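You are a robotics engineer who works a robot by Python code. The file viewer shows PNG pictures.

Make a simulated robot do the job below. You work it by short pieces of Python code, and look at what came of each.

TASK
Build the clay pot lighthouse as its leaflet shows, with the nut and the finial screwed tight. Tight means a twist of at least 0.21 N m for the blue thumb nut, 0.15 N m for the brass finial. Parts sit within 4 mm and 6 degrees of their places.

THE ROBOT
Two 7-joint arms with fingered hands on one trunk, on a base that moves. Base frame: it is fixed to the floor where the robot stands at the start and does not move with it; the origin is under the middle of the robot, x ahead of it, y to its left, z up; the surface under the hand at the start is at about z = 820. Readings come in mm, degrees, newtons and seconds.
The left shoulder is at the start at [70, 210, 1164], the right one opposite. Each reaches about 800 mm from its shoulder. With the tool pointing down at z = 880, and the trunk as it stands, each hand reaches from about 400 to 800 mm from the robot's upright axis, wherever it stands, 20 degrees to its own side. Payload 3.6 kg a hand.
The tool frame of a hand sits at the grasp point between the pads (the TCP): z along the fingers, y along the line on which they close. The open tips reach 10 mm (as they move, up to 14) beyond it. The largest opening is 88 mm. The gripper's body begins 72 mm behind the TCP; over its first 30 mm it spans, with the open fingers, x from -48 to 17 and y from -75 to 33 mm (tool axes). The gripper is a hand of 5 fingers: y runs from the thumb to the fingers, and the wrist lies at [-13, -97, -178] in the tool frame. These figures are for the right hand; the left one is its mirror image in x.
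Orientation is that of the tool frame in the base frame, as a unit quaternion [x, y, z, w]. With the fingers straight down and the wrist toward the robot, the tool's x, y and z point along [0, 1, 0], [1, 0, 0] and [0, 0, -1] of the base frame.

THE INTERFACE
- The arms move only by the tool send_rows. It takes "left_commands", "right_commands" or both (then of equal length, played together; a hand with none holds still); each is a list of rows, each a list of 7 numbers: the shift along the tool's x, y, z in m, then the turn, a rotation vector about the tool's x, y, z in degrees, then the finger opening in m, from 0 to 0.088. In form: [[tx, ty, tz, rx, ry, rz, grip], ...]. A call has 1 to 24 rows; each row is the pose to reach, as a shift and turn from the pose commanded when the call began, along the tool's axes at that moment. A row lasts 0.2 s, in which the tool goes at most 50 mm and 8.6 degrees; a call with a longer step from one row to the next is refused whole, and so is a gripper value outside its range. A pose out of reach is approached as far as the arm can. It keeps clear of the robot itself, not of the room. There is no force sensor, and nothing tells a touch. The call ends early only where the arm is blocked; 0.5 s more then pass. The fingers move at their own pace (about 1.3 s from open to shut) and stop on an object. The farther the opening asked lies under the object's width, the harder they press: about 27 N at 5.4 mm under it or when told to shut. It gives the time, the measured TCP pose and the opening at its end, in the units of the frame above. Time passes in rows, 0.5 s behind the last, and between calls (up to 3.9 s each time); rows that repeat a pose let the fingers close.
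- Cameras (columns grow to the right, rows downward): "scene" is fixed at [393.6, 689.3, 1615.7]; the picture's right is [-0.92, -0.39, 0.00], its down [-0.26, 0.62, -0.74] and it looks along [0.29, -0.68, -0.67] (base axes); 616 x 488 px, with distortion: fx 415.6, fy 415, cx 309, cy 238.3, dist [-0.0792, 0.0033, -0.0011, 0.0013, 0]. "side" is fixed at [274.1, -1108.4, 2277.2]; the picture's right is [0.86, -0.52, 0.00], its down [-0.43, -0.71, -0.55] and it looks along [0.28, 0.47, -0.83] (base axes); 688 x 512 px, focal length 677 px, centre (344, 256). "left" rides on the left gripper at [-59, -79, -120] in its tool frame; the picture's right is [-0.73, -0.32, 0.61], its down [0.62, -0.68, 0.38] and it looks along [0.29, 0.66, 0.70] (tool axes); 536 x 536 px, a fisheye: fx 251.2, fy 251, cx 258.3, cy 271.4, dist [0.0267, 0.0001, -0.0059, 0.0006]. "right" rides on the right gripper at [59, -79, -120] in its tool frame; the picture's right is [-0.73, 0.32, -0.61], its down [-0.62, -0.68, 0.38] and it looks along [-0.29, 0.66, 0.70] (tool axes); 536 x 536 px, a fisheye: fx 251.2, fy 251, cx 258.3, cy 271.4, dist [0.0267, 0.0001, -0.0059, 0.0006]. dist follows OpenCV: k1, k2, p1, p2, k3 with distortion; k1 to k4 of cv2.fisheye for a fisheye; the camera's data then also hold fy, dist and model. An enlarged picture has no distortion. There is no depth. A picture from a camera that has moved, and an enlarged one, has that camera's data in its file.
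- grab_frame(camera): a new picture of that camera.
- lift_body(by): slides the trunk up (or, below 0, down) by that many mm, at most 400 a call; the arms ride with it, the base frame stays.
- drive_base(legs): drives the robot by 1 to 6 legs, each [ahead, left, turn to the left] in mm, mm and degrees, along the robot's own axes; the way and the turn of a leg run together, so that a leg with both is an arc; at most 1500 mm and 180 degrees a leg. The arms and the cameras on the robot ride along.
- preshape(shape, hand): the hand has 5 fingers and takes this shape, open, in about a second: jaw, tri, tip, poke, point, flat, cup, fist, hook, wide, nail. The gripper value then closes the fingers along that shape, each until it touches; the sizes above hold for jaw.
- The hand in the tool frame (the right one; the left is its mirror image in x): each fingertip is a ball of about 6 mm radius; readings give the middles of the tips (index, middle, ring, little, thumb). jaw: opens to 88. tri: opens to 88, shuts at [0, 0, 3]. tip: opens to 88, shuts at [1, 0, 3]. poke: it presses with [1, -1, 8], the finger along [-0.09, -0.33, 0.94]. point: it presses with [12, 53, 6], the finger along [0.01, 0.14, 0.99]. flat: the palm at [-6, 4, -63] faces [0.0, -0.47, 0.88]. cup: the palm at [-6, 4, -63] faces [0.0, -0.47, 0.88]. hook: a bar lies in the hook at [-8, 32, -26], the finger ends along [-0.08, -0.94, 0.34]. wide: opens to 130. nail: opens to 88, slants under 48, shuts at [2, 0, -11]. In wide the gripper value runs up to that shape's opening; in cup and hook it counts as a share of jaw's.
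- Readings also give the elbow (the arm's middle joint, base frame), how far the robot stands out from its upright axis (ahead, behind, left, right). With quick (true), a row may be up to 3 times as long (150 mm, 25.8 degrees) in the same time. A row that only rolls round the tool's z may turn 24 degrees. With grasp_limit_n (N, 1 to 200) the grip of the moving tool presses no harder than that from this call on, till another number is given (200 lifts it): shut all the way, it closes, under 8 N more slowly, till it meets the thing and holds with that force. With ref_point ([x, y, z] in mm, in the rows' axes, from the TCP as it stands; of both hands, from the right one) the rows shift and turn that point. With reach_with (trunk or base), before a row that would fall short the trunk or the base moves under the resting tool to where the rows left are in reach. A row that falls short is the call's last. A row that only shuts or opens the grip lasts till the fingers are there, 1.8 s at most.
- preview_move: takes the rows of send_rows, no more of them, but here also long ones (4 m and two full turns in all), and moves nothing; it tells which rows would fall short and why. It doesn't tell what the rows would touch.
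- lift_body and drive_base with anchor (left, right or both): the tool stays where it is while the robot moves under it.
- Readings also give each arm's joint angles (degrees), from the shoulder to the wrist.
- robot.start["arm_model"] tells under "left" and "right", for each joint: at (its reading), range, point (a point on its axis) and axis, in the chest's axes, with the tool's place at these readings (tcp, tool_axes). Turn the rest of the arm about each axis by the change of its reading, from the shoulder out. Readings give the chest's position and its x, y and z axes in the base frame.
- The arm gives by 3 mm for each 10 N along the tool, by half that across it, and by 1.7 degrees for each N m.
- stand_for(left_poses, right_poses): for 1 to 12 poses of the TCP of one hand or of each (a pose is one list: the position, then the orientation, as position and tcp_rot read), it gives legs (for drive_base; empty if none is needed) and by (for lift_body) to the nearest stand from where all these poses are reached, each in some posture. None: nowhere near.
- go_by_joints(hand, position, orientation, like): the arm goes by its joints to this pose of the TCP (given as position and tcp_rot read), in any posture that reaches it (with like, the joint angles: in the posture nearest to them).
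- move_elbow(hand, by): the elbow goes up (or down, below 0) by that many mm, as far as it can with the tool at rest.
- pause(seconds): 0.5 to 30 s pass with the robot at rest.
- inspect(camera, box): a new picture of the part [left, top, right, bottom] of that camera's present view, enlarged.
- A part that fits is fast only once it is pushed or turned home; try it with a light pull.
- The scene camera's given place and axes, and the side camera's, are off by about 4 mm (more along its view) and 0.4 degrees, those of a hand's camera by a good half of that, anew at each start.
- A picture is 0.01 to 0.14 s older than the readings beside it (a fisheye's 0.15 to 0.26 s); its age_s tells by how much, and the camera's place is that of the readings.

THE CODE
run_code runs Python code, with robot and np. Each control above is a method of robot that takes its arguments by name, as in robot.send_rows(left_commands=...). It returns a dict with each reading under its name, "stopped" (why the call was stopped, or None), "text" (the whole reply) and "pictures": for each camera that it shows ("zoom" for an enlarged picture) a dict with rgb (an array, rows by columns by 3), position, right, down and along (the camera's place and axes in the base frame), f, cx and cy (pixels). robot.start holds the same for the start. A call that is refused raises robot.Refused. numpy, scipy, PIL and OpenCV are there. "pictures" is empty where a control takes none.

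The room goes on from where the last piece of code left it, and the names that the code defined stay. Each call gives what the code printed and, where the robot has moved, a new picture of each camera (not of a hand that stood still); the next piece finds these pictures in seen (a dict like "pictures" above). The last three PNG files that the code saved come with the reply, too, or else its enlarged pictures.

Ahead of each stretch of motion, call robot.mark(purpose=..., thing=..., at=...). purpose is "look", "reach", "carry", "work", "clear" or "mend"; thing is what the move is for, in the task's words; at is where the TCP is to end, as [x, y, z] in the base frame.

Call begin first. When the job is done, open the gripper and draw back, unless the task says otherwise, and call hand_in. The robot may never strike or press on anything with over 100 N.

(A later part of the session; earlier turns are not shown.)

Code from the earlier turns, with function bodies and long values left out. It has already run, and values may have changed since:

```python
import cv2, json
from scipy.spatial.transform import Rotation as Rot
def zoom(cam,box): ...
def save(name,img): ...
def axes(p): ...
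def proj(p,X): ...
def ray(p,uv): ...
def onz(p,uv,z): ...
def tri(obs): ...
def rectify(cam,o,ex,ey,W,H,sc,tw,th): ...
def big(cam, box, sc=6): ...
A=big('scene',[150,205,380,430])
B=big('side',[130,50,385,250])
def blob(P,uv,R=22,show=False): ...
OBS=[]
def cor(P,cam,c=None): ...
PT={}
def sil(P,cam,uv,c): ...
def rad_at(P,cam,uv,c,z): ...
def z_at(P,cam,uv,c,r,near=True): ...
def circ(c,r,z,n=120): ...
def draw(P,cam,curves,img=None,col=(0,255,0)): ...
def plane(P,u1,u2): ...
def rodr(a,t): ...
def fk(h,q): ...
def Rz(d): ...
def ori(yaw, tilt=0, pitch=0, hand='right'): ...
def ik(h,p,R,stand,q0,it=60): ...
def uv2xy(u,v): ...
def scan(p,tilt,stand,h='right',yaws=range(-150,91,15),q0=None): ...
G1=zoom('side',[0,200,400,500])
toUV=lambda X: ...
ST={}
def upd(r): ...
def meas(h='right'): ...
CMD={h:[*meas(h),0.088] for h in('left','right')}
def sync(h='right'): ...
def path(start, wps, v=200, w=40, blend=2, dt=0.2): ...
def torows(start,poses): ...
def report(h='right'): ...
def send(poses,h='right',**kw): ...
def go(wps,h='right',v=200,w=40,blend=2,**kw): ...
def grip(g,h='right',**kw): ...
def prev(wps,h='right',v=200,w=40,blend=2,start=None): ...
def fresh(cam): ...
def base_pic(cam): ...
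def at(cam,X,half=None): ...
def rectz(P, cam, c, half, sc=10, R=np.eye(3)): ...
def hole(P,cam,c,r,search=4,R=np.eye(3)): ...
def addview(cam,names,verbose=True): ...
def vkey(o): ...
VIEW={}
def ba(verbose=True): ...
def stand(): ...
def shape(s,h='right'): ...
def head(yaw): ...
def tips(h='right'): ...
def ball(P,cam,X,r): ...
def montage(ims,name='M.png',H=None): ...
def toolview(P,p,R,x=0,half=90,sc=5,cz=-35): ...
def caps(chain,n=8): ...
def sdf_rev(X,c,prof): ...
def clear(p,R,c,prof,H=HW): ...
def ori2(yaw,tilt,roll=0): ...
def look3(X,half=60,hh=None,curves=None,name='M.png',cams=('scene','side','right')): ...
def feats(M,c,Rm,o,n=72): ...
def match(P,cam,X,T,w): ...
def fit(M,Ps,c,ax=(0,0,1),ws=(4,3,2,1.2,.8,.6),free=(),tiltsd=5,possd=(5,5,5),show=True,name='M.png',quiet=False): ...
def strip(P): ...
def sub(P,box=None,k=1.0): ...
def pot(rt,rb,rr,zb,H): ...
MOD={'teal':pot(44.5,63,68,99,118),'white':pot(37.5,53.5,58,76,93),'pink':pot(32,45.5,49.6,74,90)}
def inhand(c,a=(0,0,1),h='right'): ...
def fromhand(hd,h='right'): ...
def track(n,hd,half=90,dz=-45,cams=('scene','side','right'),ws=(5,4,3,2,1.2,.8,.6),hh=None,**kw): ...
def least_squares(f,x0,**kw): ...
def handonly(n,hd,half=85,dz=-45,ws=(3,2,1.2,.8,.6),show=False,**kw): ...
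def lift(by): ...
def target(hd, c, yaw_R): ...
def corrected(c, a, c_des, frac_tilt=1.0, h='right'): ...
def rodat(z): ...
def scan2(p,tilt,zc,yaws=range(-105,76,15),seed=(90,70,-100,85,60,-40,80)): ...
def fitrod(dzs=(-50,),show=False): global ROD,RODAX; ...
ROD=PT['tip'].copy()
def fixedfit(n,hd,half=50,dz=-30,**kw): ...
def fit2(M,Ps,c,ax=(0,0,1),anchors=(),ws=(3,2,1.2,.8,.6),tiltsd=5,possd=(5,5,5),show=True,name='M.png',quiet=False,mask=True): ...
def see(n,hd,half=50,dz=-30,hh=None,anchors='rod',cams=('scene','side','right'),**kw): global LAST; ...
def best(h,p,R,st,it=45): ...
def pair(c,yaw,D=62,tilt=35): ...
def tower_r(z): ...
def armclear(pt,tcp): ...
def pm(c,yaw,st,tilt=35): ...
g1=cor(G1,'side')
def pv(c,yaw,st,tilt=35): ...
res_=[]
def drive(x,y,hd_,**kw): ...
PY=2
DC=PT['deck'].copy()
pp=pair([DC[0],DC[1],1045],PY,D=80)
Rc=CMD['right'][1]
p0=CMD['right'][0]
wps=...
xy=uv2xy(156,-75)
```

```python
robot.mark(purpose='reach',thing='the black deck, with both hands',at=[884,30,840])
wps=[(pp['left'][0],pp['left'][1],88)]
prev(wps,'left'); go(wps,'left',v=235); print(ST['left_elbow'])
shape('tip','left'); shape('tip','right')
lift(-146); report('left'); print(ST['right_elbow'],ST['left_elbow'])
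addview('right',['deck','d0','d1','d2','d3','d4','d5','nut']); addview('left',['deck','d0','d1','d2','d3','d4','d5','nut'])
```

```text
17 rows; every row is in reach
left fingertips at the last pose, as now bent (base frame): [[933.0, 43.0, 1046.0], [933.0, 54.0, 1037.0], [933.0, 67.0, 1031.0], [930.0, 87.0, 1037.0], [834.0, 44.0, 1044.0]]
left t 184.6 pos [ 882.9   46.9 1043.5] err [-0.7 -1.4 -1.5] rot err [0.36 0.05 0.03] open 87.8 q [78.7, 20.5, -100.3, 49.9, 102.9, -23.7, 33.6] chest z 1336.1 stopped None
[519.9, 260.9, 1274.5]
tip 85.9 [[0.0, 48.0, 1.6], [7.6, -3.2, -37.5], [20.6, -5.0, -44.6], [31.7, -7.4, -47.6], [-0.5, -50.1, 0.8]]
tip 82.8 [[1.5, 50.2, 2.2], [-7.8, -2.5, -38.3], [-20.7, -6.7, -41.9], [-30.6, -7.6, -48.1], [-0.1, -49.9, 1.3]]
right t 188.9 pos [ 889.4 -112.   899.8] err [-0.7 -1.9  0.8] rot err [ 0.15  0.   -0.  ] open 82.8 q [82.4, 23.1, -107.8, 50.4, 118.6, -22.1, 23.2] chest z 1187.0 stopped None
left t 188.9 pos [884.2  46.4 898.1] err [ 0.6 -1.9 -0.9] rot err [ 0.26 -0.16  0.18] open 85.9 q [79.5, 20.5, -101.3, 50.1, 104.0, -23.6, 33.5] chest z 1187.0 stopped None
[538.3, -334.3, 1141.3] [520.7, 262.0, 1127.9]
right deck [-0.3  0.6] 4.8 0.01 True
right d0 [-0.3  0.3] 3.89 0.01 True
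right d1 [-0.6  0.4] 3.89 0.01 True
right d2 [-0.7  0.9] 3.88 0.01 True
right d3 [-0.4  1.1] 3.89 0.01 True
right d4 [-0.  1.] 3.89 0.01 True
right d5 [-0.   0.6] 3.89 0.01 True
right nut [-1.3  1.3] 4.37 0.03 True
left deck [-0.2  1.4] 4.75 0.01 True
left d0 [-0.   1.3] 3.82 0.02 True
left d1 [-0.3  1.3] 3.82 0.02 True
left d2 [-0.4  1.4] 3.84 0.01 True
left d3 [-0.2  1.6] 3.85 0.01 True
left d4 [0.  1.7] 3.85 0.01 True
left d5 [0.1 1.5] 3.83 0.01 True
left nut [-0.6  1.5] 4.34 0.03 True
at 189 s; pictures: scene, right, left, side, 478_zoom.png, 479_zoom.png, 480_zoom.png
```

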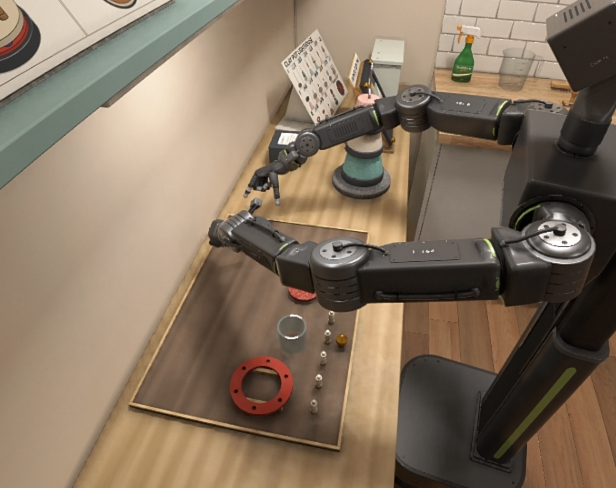

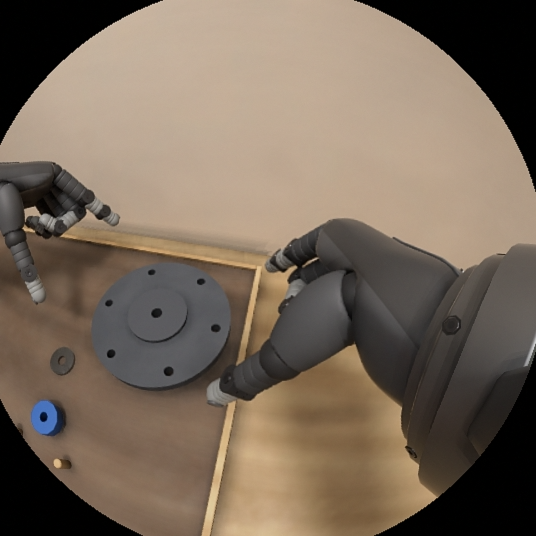

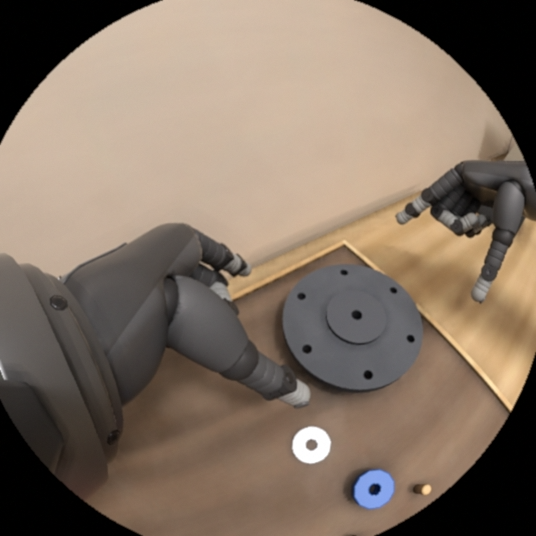

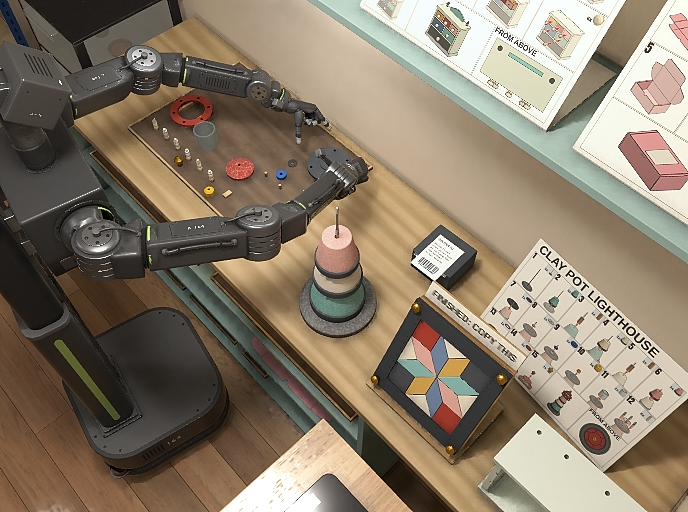

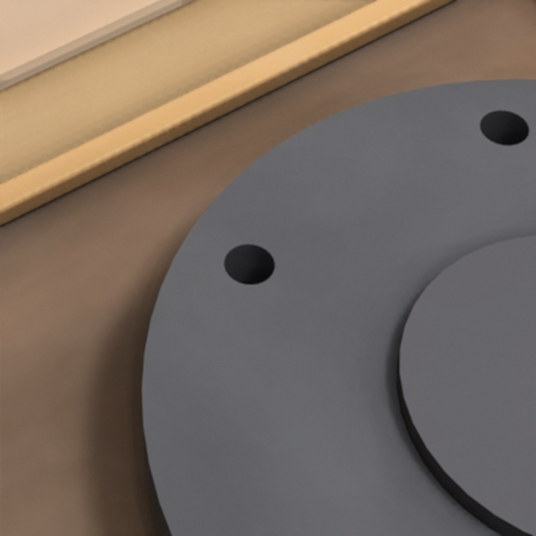

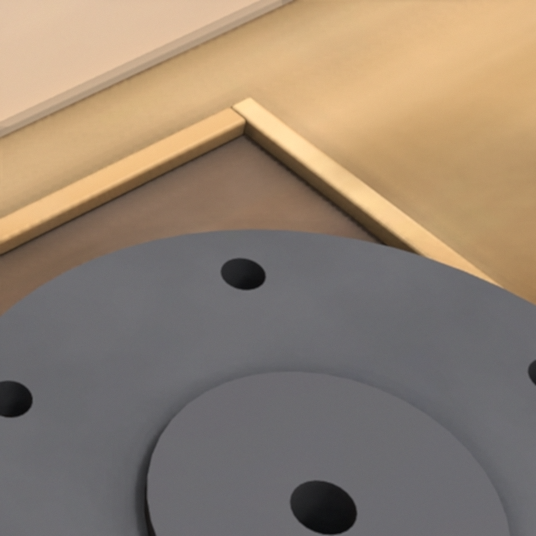

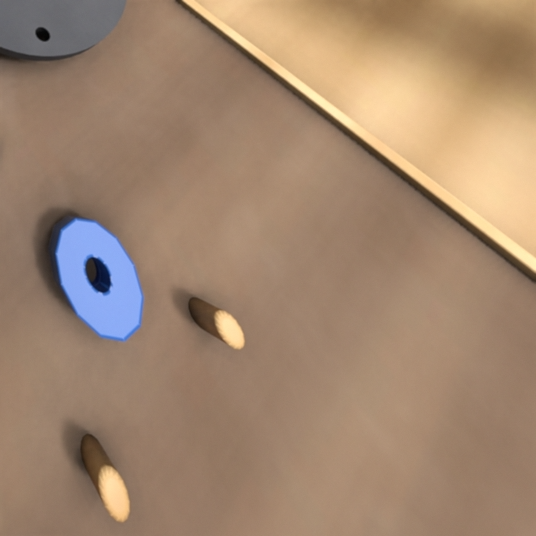

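```python
ba(); ROD=PT['tip'].copy(); fitrod((-40,))
MOD['deck']=dict(prof=[(4.7,-8),(4.7,0),(25.7,0),(25.7,-4),(61.8,-4),(61.8,-13),(4.7,-13)],edges=[1,2,3,4,5],sides=[4])
c_,a_,pr=fit(MOD['deck'],[A,B],PT['deck'],ws=(1.5,1,.6),free=[((2,3),0),((3,4),1),((4,5),0),((5,6),1)],tiltsd=.01,show=False); MOD['deck']['prof']=pr
a_,b_=cor(A,'scene'),cor(B,'side')
print('tray corner',tri([(a_,(667,54)),(b_,(1499,703))]))
rim=[onz(a_,u,837) for u in [(760,65),(1140,118)]]; print(rim); d=(rim[1]-rim[0])[:2]; d/=np.linalg.norm(d); print('rim inner distance',np.cross(np.append(d,0),np.append((PT['deck']-rim[0])[:2],0))[2])
for n in ('washer','nut','lamp','roof','fin','p1','ring'): print(n,PT[n].round(1))
Pr_=at('right',PT['deck'],75); Pl_=at('left',PT['deck'],75); montage([np.clip(255*(P['rgb']/255.)**.6,0,255).astype(np.uint8) for P in(Pr_,Pl_)],H=900)
```

```text
scene [-1.95 -1.75  6.73 -0.51 -0.29  0.08] sd [1.53 1.36 1.31 0.07 0.07 0.06] rms 0.16
side [ 1.58  2.38 -6.98 -0.16  0.23 -0.08] sd [2.04 2.   2.28 0.06 0.06 0.06] rms 0.13
left [ 0.4  -1.67 -1.41  0.02  0.08  0.27] sd [0.92 0.99 1.3  0.1  0.1  0.09] rms 0.2
right [-1.62 -0.25  0.82  0.1   0.26 -0.11] sd [0.81 0.83 1.25 0.07 0.07 0.07] rms 0.06
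  view left [ 276.  574. 1243.] [ 0.11 -0.   -0.23  0.02  0.06  0.03]
  view left [ 434.  185. 1282.] [-0.51 -0.1  -0.22 -0.03 -0.07  0.03]
  view left [ 804.   64. 1032.] [ 0.45 -0.11  0.35  0.01  0.03 -0.  ]
  view right [ 445. -158. 1282.] [ 0.09 -1.05  0.95 -0.03  0.07  0.09]
  view right [ 587.  -42. 1115.] [-0.75  0.25  0.06 -0.01  0.01  0.1 ]
  view right [ 601.   92. 1371.] [-0.29  0.38 -0.57  0.03 -0.07 -0.04]
  view right [ 698.  125. 1109.] [ 0.34  0.54 -0.29 -0.01 -0.06  0.  ]
  view right [ 705.  366. 1089.] [-0.54 -0.62  0.11  0.05 -0.04 -0.02]
  view right [ 728.   85. 1074.] [ 0.42 -0.02 -0.33  0.01  0.07 -0.01]
  view right [ 800.   98. 1073.] [ 0.5   0.22 -0.65 -0.05  0.03 -0.09]
  view right [ 811. -135. 1034.] [-0.    0.14  0.89  0.03  0.04 -0.05]
  big left p3 0.76
teal [802.8 208.7 949.8] sd [1.2 0.8 1.1]
deck [886.5 -31.7 858. ] sd [1.2 0.9 1.2]
tip [ 687.5 -410.2 1211.1] sd [1.2 1.1 1.2]
p6 [531.9 359.2 871.6] sd [1.2 0.9 1.2]
fit [ 687.43 -410.13 1211.19] axis tilt [0. 0.] inl [('scene', 89, 160), ('side', 145, 182)]
fit [886.52 -31.69 857.95] axis tilt [-0.  0.] inl [('scene', 234, 258), ('side', 243, 260)]
[[4.7, -8.0], [4.7, 0.0], [25.72, 0.0], [25.72, -3.94], [61.96, -3.94], [61.96, -13.99], [4.7, -13.99]]
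tray corner (array([995.24625193, -88.69517691, 832.54709413]), [1.08, 1.08])
[array([947.06137276, -95.12163305, 837.        ]), array([ 761.32406793, -131.28521342,  837.        ])]
rim inner distance -73.85483396893723
washer [808.2  39.3 832.7]
nut [758.1  12.8 843.9]
lamp [562.   59.4 851.6]
roof [669.4  89.8 857.7]
fin [534.7 198.2 863.9]
p1 [587.  100.6 871.5]
ring [644.5 358.3 851.7]
at 189 s; pictures: M.png
```

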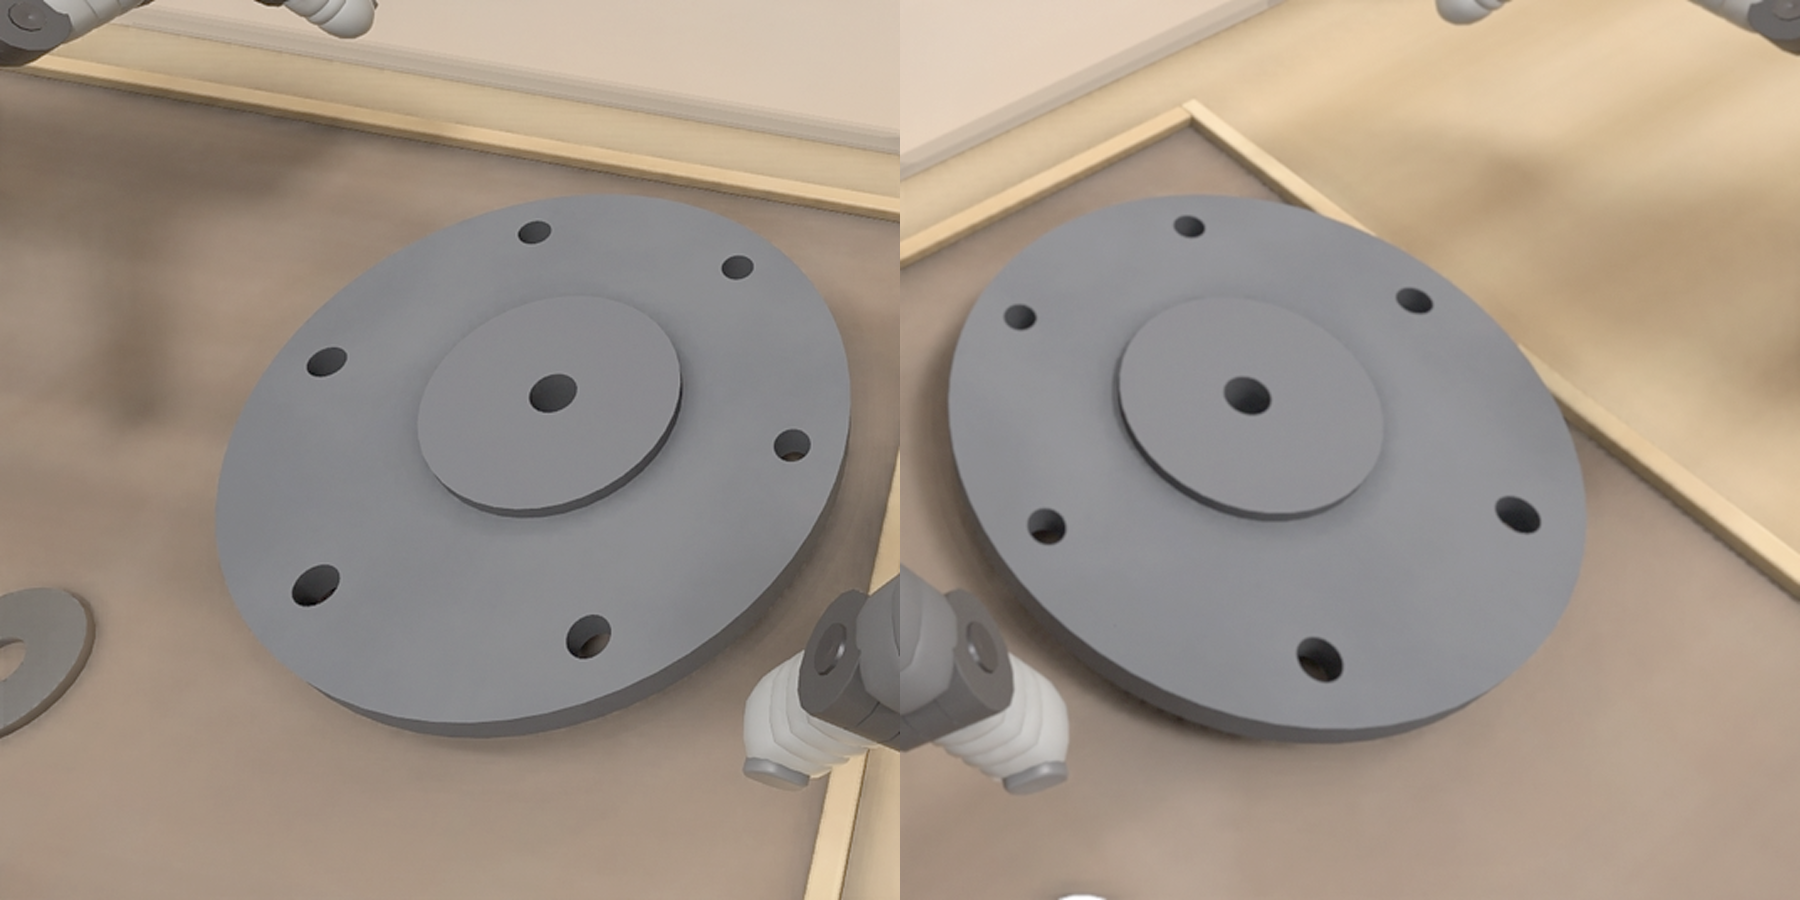

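```python
MOUNT={'right':np.array([59,-79,-120.]),'left':np.array([-59,-79,-120.])}
def tcp_from_view(h):
    o=[o for o in OBS if o[0]==h][-1]; Q=cor(o[1],h,VIEW[vkey(o)]); return Q['position']-CMD[h][1]@MOUNT[h]
for h in CMD:
    e=tcp_from_view(h)-CMD[h][0]; e2=meas(h)[0]-CMD[h][0]; print(h,e.round(1),e2.round(1)); CMD[h][0]=CMD[h][0]+0.6*e+0.3*e2
def send2(pr,pl,**kw):
    for i in range(0,len(pr),24):
        a,b=pr[i:i+24],pl[i:i+24]
        r=upd(robot.send_rows(right_commands=torows(CMD['right'],a),left_commands=torows(CMD['left'],b),**kw))
        CMD['right']=list(a[-1]); CMD['left']=list(b[-1])
        if r['stopped'] or max(np.linalg.norm(meas(h)[0]-CMD[h][0]) for h in CMD)>10:
            print('!!',r['text']); raise RuntimeError('stopped')
    report('right'); report('left')
def path2(wps,blend=2,dt=0.2):
    # wps: (seconds, {'right':(p,R),'left':(p,R)}, opening mm)
    from scipy.spatial.transform import Slerp
    T=np.concatenate([[0],np.cumsum([w[0] for w in wps])]); n=int(np.ceil(T[-1]/dt-1e-6)); ts=np.linspace(0,T[-1],n*10+1); out={}
    for h in('right','left'):
        P=np.array([CMD[h][0]]+[w[1][h][0] for w in wps]); G=[CMD[h][2]*1000]+[w[2] for w in wps]
        Q=Slerp(T,Rot.from_matrix(np.array([CMD[h][1]]+[w[1][h][1] for w in wps])))(ts).as_quat()
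        for i in range(1,len(Q)):
            if Q[i]@Q[i-1]<0: Q[i]*=-1
        X=np.hstack([np.stack([np.interp(ts,T,P[:,i]) for i in range(3)]+[np.interp(ts,T,G)],1),Q]); k=blend*10
        Xp=np.vstack([np.repeat(X[:1],k,0),X,np.repeat(X[-1:],k,0)]); X=np.stack([np.convolve(Xp[:,i],np.ones(k+1)/(k+1),'valid') for i in range(8)],1)[10::10]
        out[h]=[(x[:3],Rot.from_quat(x[4:]).as_matrix(),x[3]/1000) for x in X]
    return out['right'],out['left']
def go2(wps,blend=2,**kw): send2(*path2(wps,blend),**kw)
def prev2(wps,blend=2):
    a,b=path2(wps,blend); ix=np.unique(np.linspace(0,len(a)-1,24).round().astype(int))
    r=robot.preview_move(right_commands=torows(CMD['right'],[a[i] for i in ix]),left_commands=torows(CMD['left'],[b[i] for i in ix])); print(len(a),'rows',r['text'])
DC=PT['deck'].copy(); TL2=40
def PP(z,D,c=None,yaw=None): c=DC if c is None else c; return pair([c[0],c[1],z],PY if yaw is None else yaw,D=D,tilt=TL2)
wps=[(0.8,PP(862,82),38),(0.9,PP(840.6,64.5),38)]
prev2(wps+[(0.8,PP(840.6,59),38)])
robot.mark(purpose='reach',thing='the black deck, with both hands',at=PP(840.6,59)['right'][0].tolist())
go2(wps,grasp_limit_n=200)
print(ST['right_fingertips'],ST['left_fingertips'],ST['right_elbow'])
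for h in('right','left'): t=tips(h)[[0,4]]; print(h,np.linalg.norm(t[:,:2]-DC[:2],axis=1).round(1),t[:,2].round(1))
montage([np.clip(255*(at(c,DC,85)['rgb']/255.)**.6,0,255).astype(np.uint8) for c in('right','left')],H=900)
```

```text
left [ 0.7 -2.9  0.5] [ 0.6 -1.9 -0.9]
right [-0.7 -3.1  1.9] [-0.7 -1.9  0.8]
15 rows every row is in reach
left fingertips at the last pose, as now bent (base frame): [[933.0, 29.0, 838.0], [880.0, 59.0, 865.0], [877.0, 74.0, 861.0], [876.0, 84.0, 860.0], [835.0, 26.0, 838.0]]
right fingertips at the last pose, as now bent (base frame): [[936.0, -87.0, 839.0], [885.0, -123.0, 865.0], [883.0, -137.0, 861.0], [882.0, -147.0, 860.0], [837.0, -92.0, 839.0]]
right t 192.2 pos [886.8 -97.  840. ] err [-2.  -0.9 -0.6] rot err [0.13 0.02 0.08] open 37.9 q [68.4, 16.2, -90.2, 34.8, 125.2, -24.9, 1.9] chest z 1187.1 stopped None
left t 192.2 pos [884.6  33.9 839.8] err [ 0.3  1.1 -0.8] rot err [ 0.06 -0.1  -0.15] open 37.9 q [66.7, 12.8, -84.4, 33.4, 113.9, -24.8, 8.1] chest z 1187.1 stopped None
[[0.2, 24.4, 2.8], [-7.3, -3.3, -40.0], [-21.0, -5.8, -46.3], [-30.9, -7.2, -52.0], [0.4, -24.9, 1.9]] [[-0.2, 24.7, 3.0], [6.7, -3.1, -40.2], [21.7, -6.3, -45.5], [31.0, -7.3, -51.7], [-0.8, -26.5, 3.0]] [528.4, -294.1, 1079.3]
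right [67.2 69.2] [838.  838.8]
left [68.2 68.3] [837.7 838. ]
at 192 s; pictures: scene, right, left, side, M.png
```

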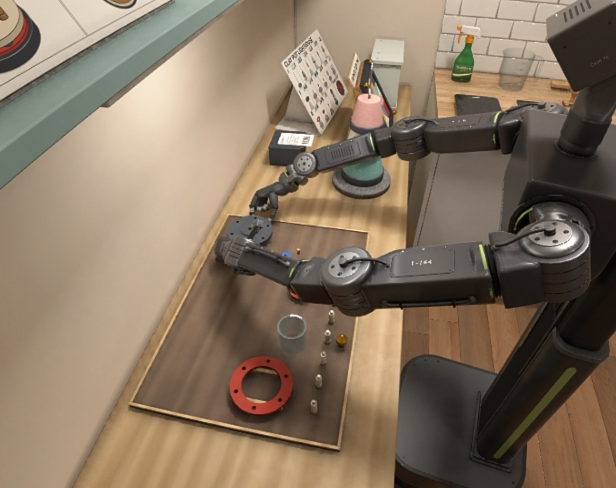

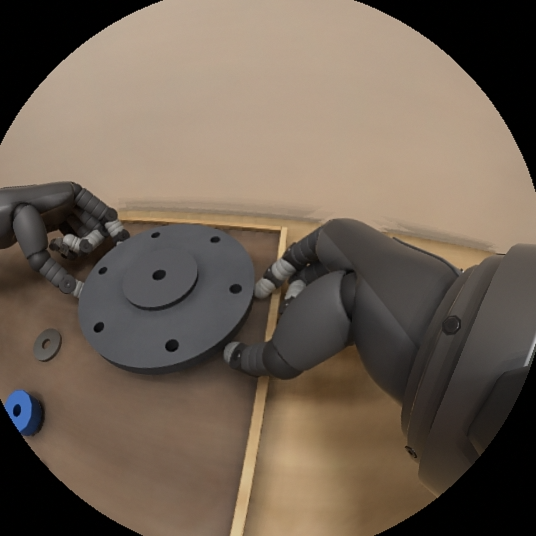

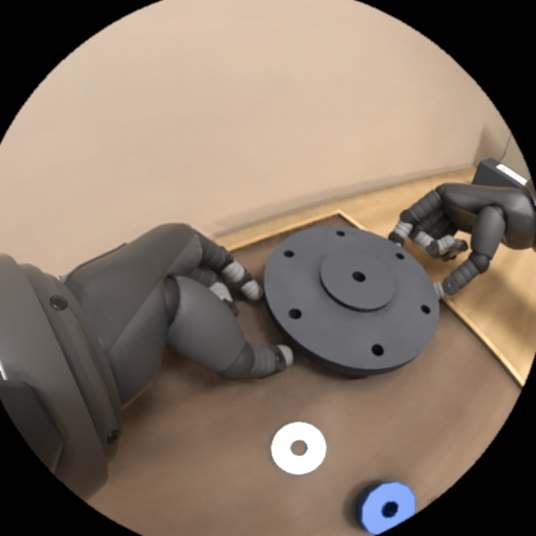

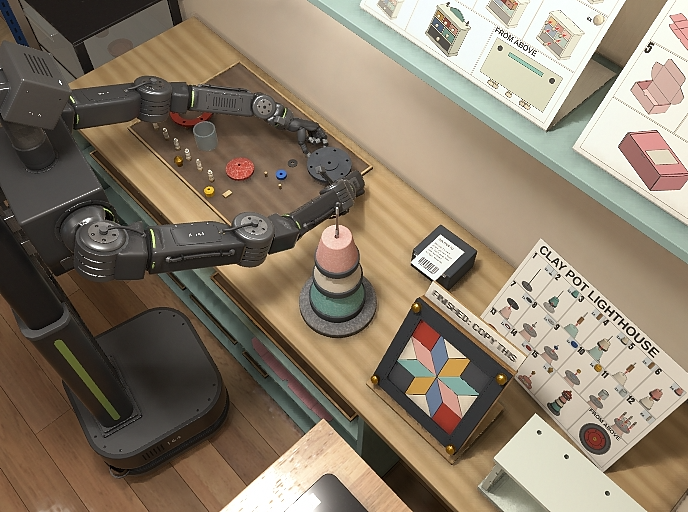

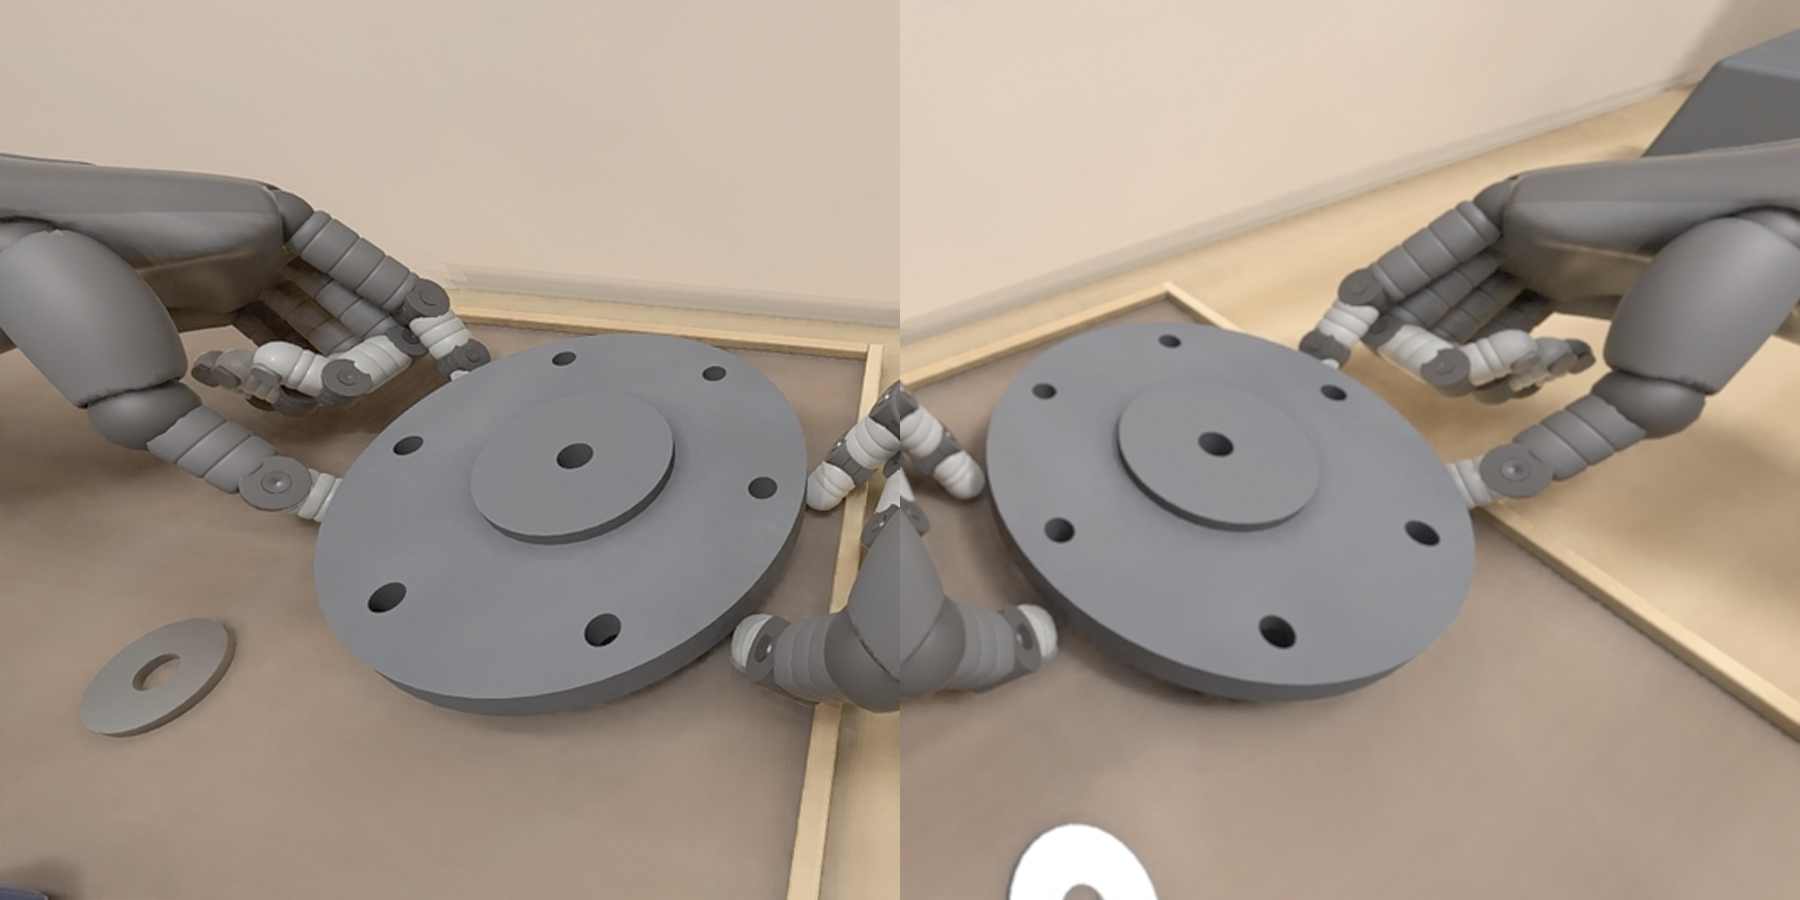

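```python
SH={'right':slice(5,8),'left':slice(8,11)}
def fit2(M,Ps,c,ax=(0,0,1),anchors=(),ws=(3,2,1.2,.8,.6),tiltsd=5,possd=(5,5,5),show=True,name='M.png',quiet=False,shsd=1.5,margin=.3):
    c0=np.array(c,float); ax=np.array(ax,float); ax/=np.linalg.norm(ax); x=np.zeros(11); x[3:5]=np.degrees([-ax[1],ax[0]]); x00=x.copy()
    def pose(x): return c0+x[:3],Rot.from_rotvec([x[3],x[4],0],degrees=True).as_matrix()
    def sh(cam,x): return x[SH[cam]] if cam in SH else 0
    def shifted(P,x): return dict(P,position=np.array(P['position'])+sh(P['cam'],x))
    for P in Ps:
        if 'g' not in P: P['g']=cv2.GaussianBlur(np.sqrt(P['rgb'].astype(np.float32)+4),(0,0),0.8)
    for w in ws:
        c_,Rm=pose(x); data=[]
        for P in Ps:
            cam=P['cam']; P2=shifted(P,x); o=cor(P2,cam)['position']; Q0=cor(strip(P),cam)
            obj=[(M,c_,Rm,True)]+[(Ma,ca,np.eye(3),False) for Ma,ca in anchors if cam in SH]
            for Mo,co,Ro,mv in obj:
                L,T,tag=feats(Mo,co,Ro,o)
                if len(L)==0: continue
                m,nn,ppm,ok=match(P2,cam,co+L@Ro.T,T@Ro.T,w)
                data.append((Q0,cam,mv,(L if mv else co+L)[ok],m[ok],nn[ok],ppm[ok]))
        def res(x,split=False):
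            c_,Rm=pose(x); r=[]
            for Q,cam,mv,L,m,nn,ppm in data:
                if len(m)==0: r.append(np.zeros(0)); continue
                X=(c_+L@Rm.T) if mv else L
                r.append(((proj(Q,X-sh(cam,x))-m)*nn).sum(1)/ppm)
            if split: return r
            return np.concatenate(r+[x[:3]/np.array(possd)*.4,(x-x00)[3:5]/tiltsd*.4,x[5:]/shsd*.4])
        x=least_squares(res,x,loss='cauchy',f_scale=max(w/6,.12)).x
    c_,Rm=pose(x); rr=res(x,True)
    if not quiet: print('fit',c_.round(2),'tilt',np.degrees(Rm[:2,2]).round(2),'camshift',x[5:].round(1),'inl',[(d[1][:2]+('' if d[2] else '*'),int((np.abs(r)<.25).sum()),len(r)) for d,r in zip(data,rr)])
    if show:
        ims=[]
        for P in Ps:
            P2=shifted(P,x); Q=cor(P2,P['cam']); L,T,tag=feats(M,c_,Rm,Q['position']); X=c_+L@Rm.T; q=proj(Q,X); lo=q.min(0); hi=q.max(0); mg=(hi-lo).max()*margin+10
            try: S=sub(P2,[lo[0]-mg,lo[1]-mg,hi[0]+mg,hi[1]+mg]); S=sub(S,None,620/S['rgb'].shape[0])
            except Exception: continue
            im=np.clip(255*(S['rgb']/255.)**.75,0,255).astype(np.uint8)
            for XX,col in [(X,(0,255,0))]+[(ca+feats(Ma,ca,np.eye(3),Q['position'])[0].reshape(-1,3),(0,120,255)) for Ma,ca in anchors]:
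                for u in proj(cor(S,P['cam']),XX):
                    if np.abs(u).max()<5000: cv2.circle(im,(int(u[0]*8),int(u[1]*8)),9,col,-1,cv2.LINE_AA,3)
            ims.append(im)
        if len(ims)==4:
            W_=[cv2.resize(i,(900,int(i.shape[0]*900/i.shape[1]))) for i in ims]; H_=[max(W_[0].shape[0],W_[1].shape[0]),max(W_[2].shape[0],W_[3].shape[0])]
            W_=[np.pad(w_,((0,H_[i//2]-w_.shape[0]),(0,0),(0,0))) for i,w_ in enumerate(W_)]; im=np.vstack([np.hstack(W_[:2]),np.hstack(W_[2:])]); k=min(1,1400/im.shape[0]); save(name,cv2.resize(im,None,fx=k,fy=k))
        else: montage(ims,name)
    fit2.x=x
    return c_,Rm[:,2],x[5:8]
def find(n,c,a=(0,0,1),half=75,dz=-6,cams=('scene','side','right','left'),hh=None,**kw):
    Ps=[at(cam,np.array(c)+[0,0,dz],hh if (hh and cam in SH) else half) for cam in cams]; Ps=[P for P in Ps if P is not None]
    c2,a2,_=fit2(MOD[n],Ps,c,a,**kw); find.Ps=Ps; return c2,a2
robot.mark(purpose='carry',thing='the black deck, with both hands',at=[676,-472,1108])
go2([(0.7,PP(840.6,58.5),38),(0.7,PP(856,58.5),38)],blend=1)
print(ST['right_fingertips'],ST['left_fingertips'])
dc,da=find('deck',DC+[0,0,17],cams=('side','right','left'),ws=(4,3,2,1.2,.8,.6))
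```

```text
right t 194.3 pos [887.3 -90.1 854.7] err [-1.3  0.  -1.3] rot err [0.13 0.02 0.08] open 38.9 q [70.9, 17.9, -93.5, 39.5, 122.7, -23.6, 8.3] chest z 1187.1 stopped None
left t 194.3 pos [884.4  28.1 853. ] err [-0.1  1.3 -3. ] rot err [ 0.06 -0.05  0.  ] open 39.0 q [68.9, 14.6, -87.8, 38.3, 110.8, -23.7, 15.5] chest z 1187.1 stopped None
[[0.0, 25.5, 3.7], [-7.3, -3.3, -40.0], [-21.0, -5.8, -46.3], [-30.9, -7.2, -52.0], [-0.2, -26.3, 1.9]] [[-0.2, 24.7, 3.0], [6.7, -3.1, -40.2], [21.7, -6.3, -45.5], [31.0, -7.3, -51.7], [-0.8, -26.5, 3.0]]
fit [887.01 -28.6  875.67] tilt [ 1.17 -3.22] camshift [-0.1  0.1  0.3  0.3  0.5  1.5] inl [('si', 216, 245), ('ri', 227, 240), ('le', 217, 238)]
at 194 s; pictures: scene, right, left, side, M.png
```

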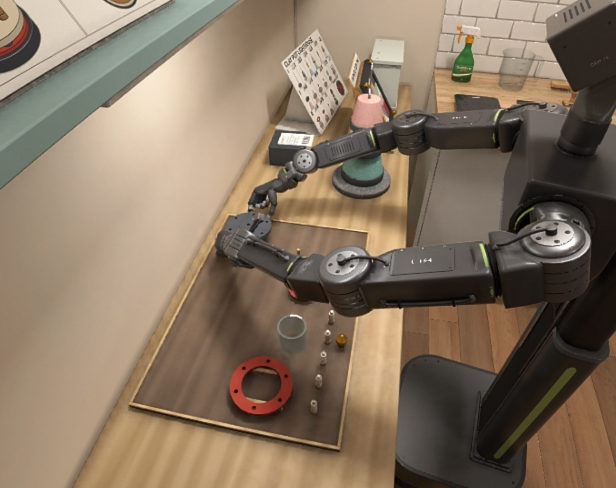

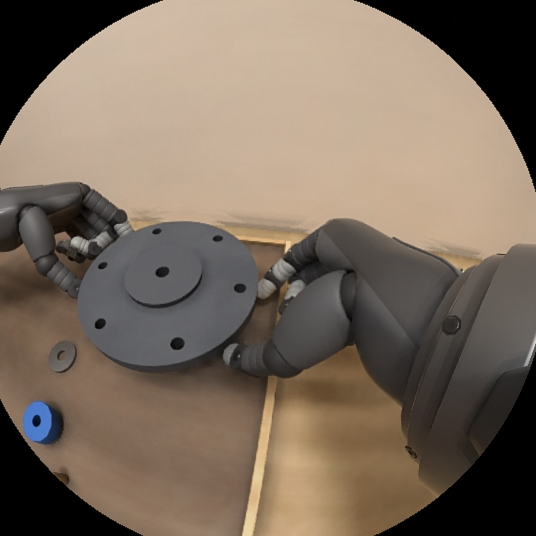

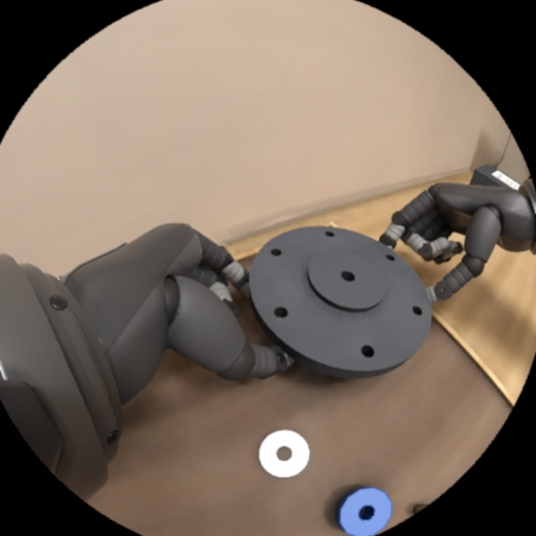

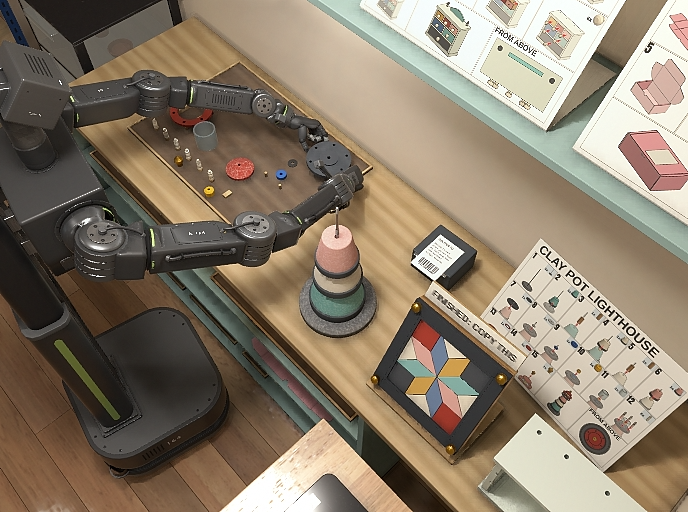

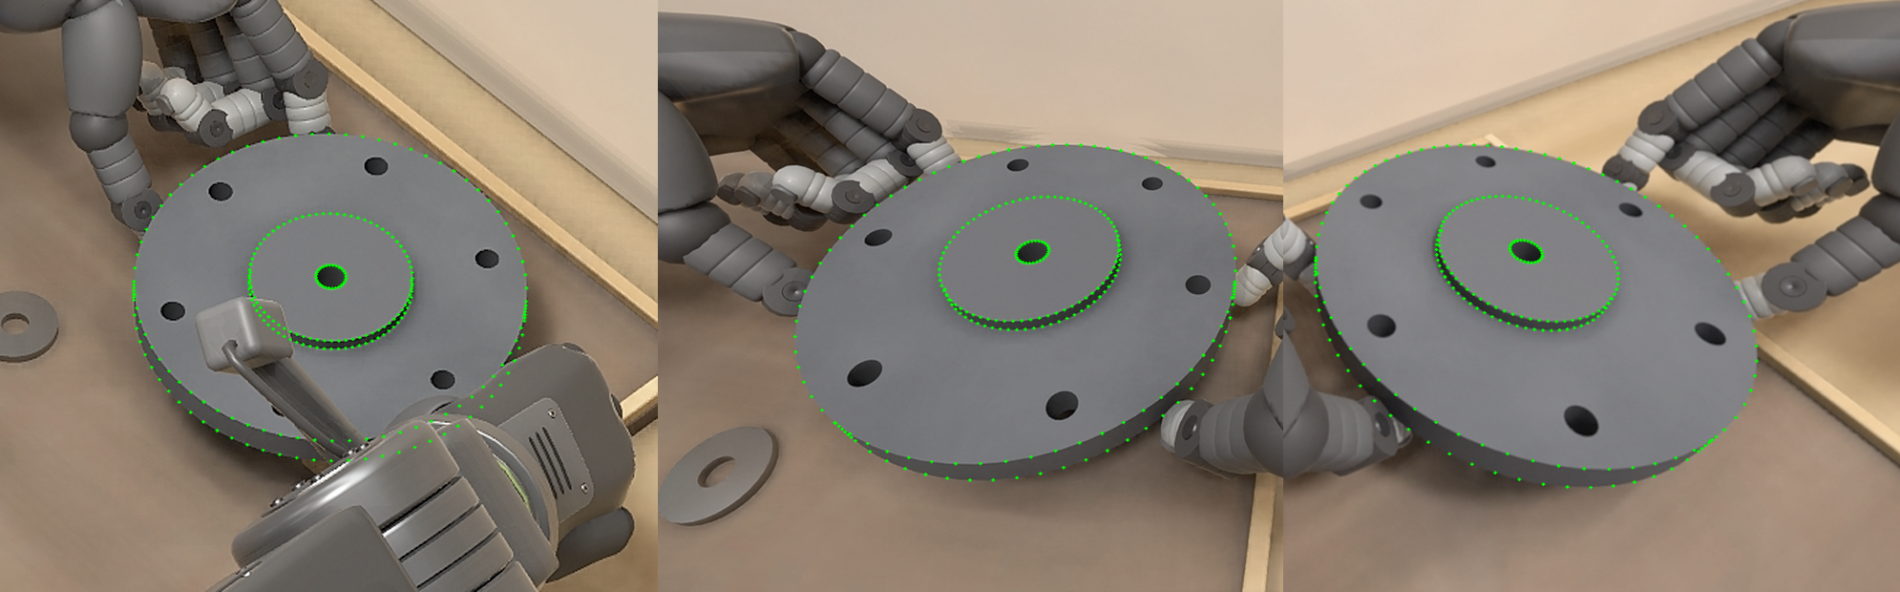

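```python
import inspect as _i
ims=[robot.grab_frame(camera=c)['pictures'][c]['rgb'] for c in ['scene','side','left','right']]
montage(ims[:2],'A1.png',H=720); montage(ims[2:],'A2.png',H=800)
c,a=find('deck',(887.0,-28.6,875.7),(0.02,-0.056,1),half=90)
print({k:ST[k] for k in ['left_fingertips','right_fingertips','left_opening','right_opening']})
print(tips('left'),tips('right'))
```

```text
fit [886.97 -28.76 875.91] tilt [ 1.1  -3.19] camshift [-0.2 -0.2  0.5  0.1  0.3  1.8] inl [('sc', 131, 232), ('si', 218, 245), ('ri', 207, 234), ('le', 188, 234)]
{'left_fingertips': [[-0.2, 24.7, 3.0], [6.7, -3.1, -40.2], [21.7, -6.3, -45.5], [31.0, -7.3, -51.7], [-0.8, -26.5, 3.0]], 'right_fingertips': [[0.0, 25.5, 3.7], [-7.3, -3.3, -40.0], [-21.0, -5.8, -46.3], [-30.9, -7.2, -52.0], [-0.2, -26.3, 1.9]], 'left_opening': 39.0, 'right_opening': 38.9}
[[909.15938284  26.88411051 850.84951773]
 [880.19888008  58.91983761 879.51467897]
 [876.48529703  73.70186807 873.94414251]
 [875.09905407  84.77086284 872.72525563]
 [858.00634356  24.63691982 851.19113982]] [[ 912.69592831  -86.79277667  851.8629066 ]
 [ 885.14695544 -121.55924532  880.5816592 ]
 [ 883.17421422 -136.17595208  876.5704031 ]
 [ 882.1820366  -147.46264903  874.54900368]
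 [ 860.97794981  -89.98244651  853.12651498]]
at 194 s; pictures: A1.png, A2.png, M.png
```

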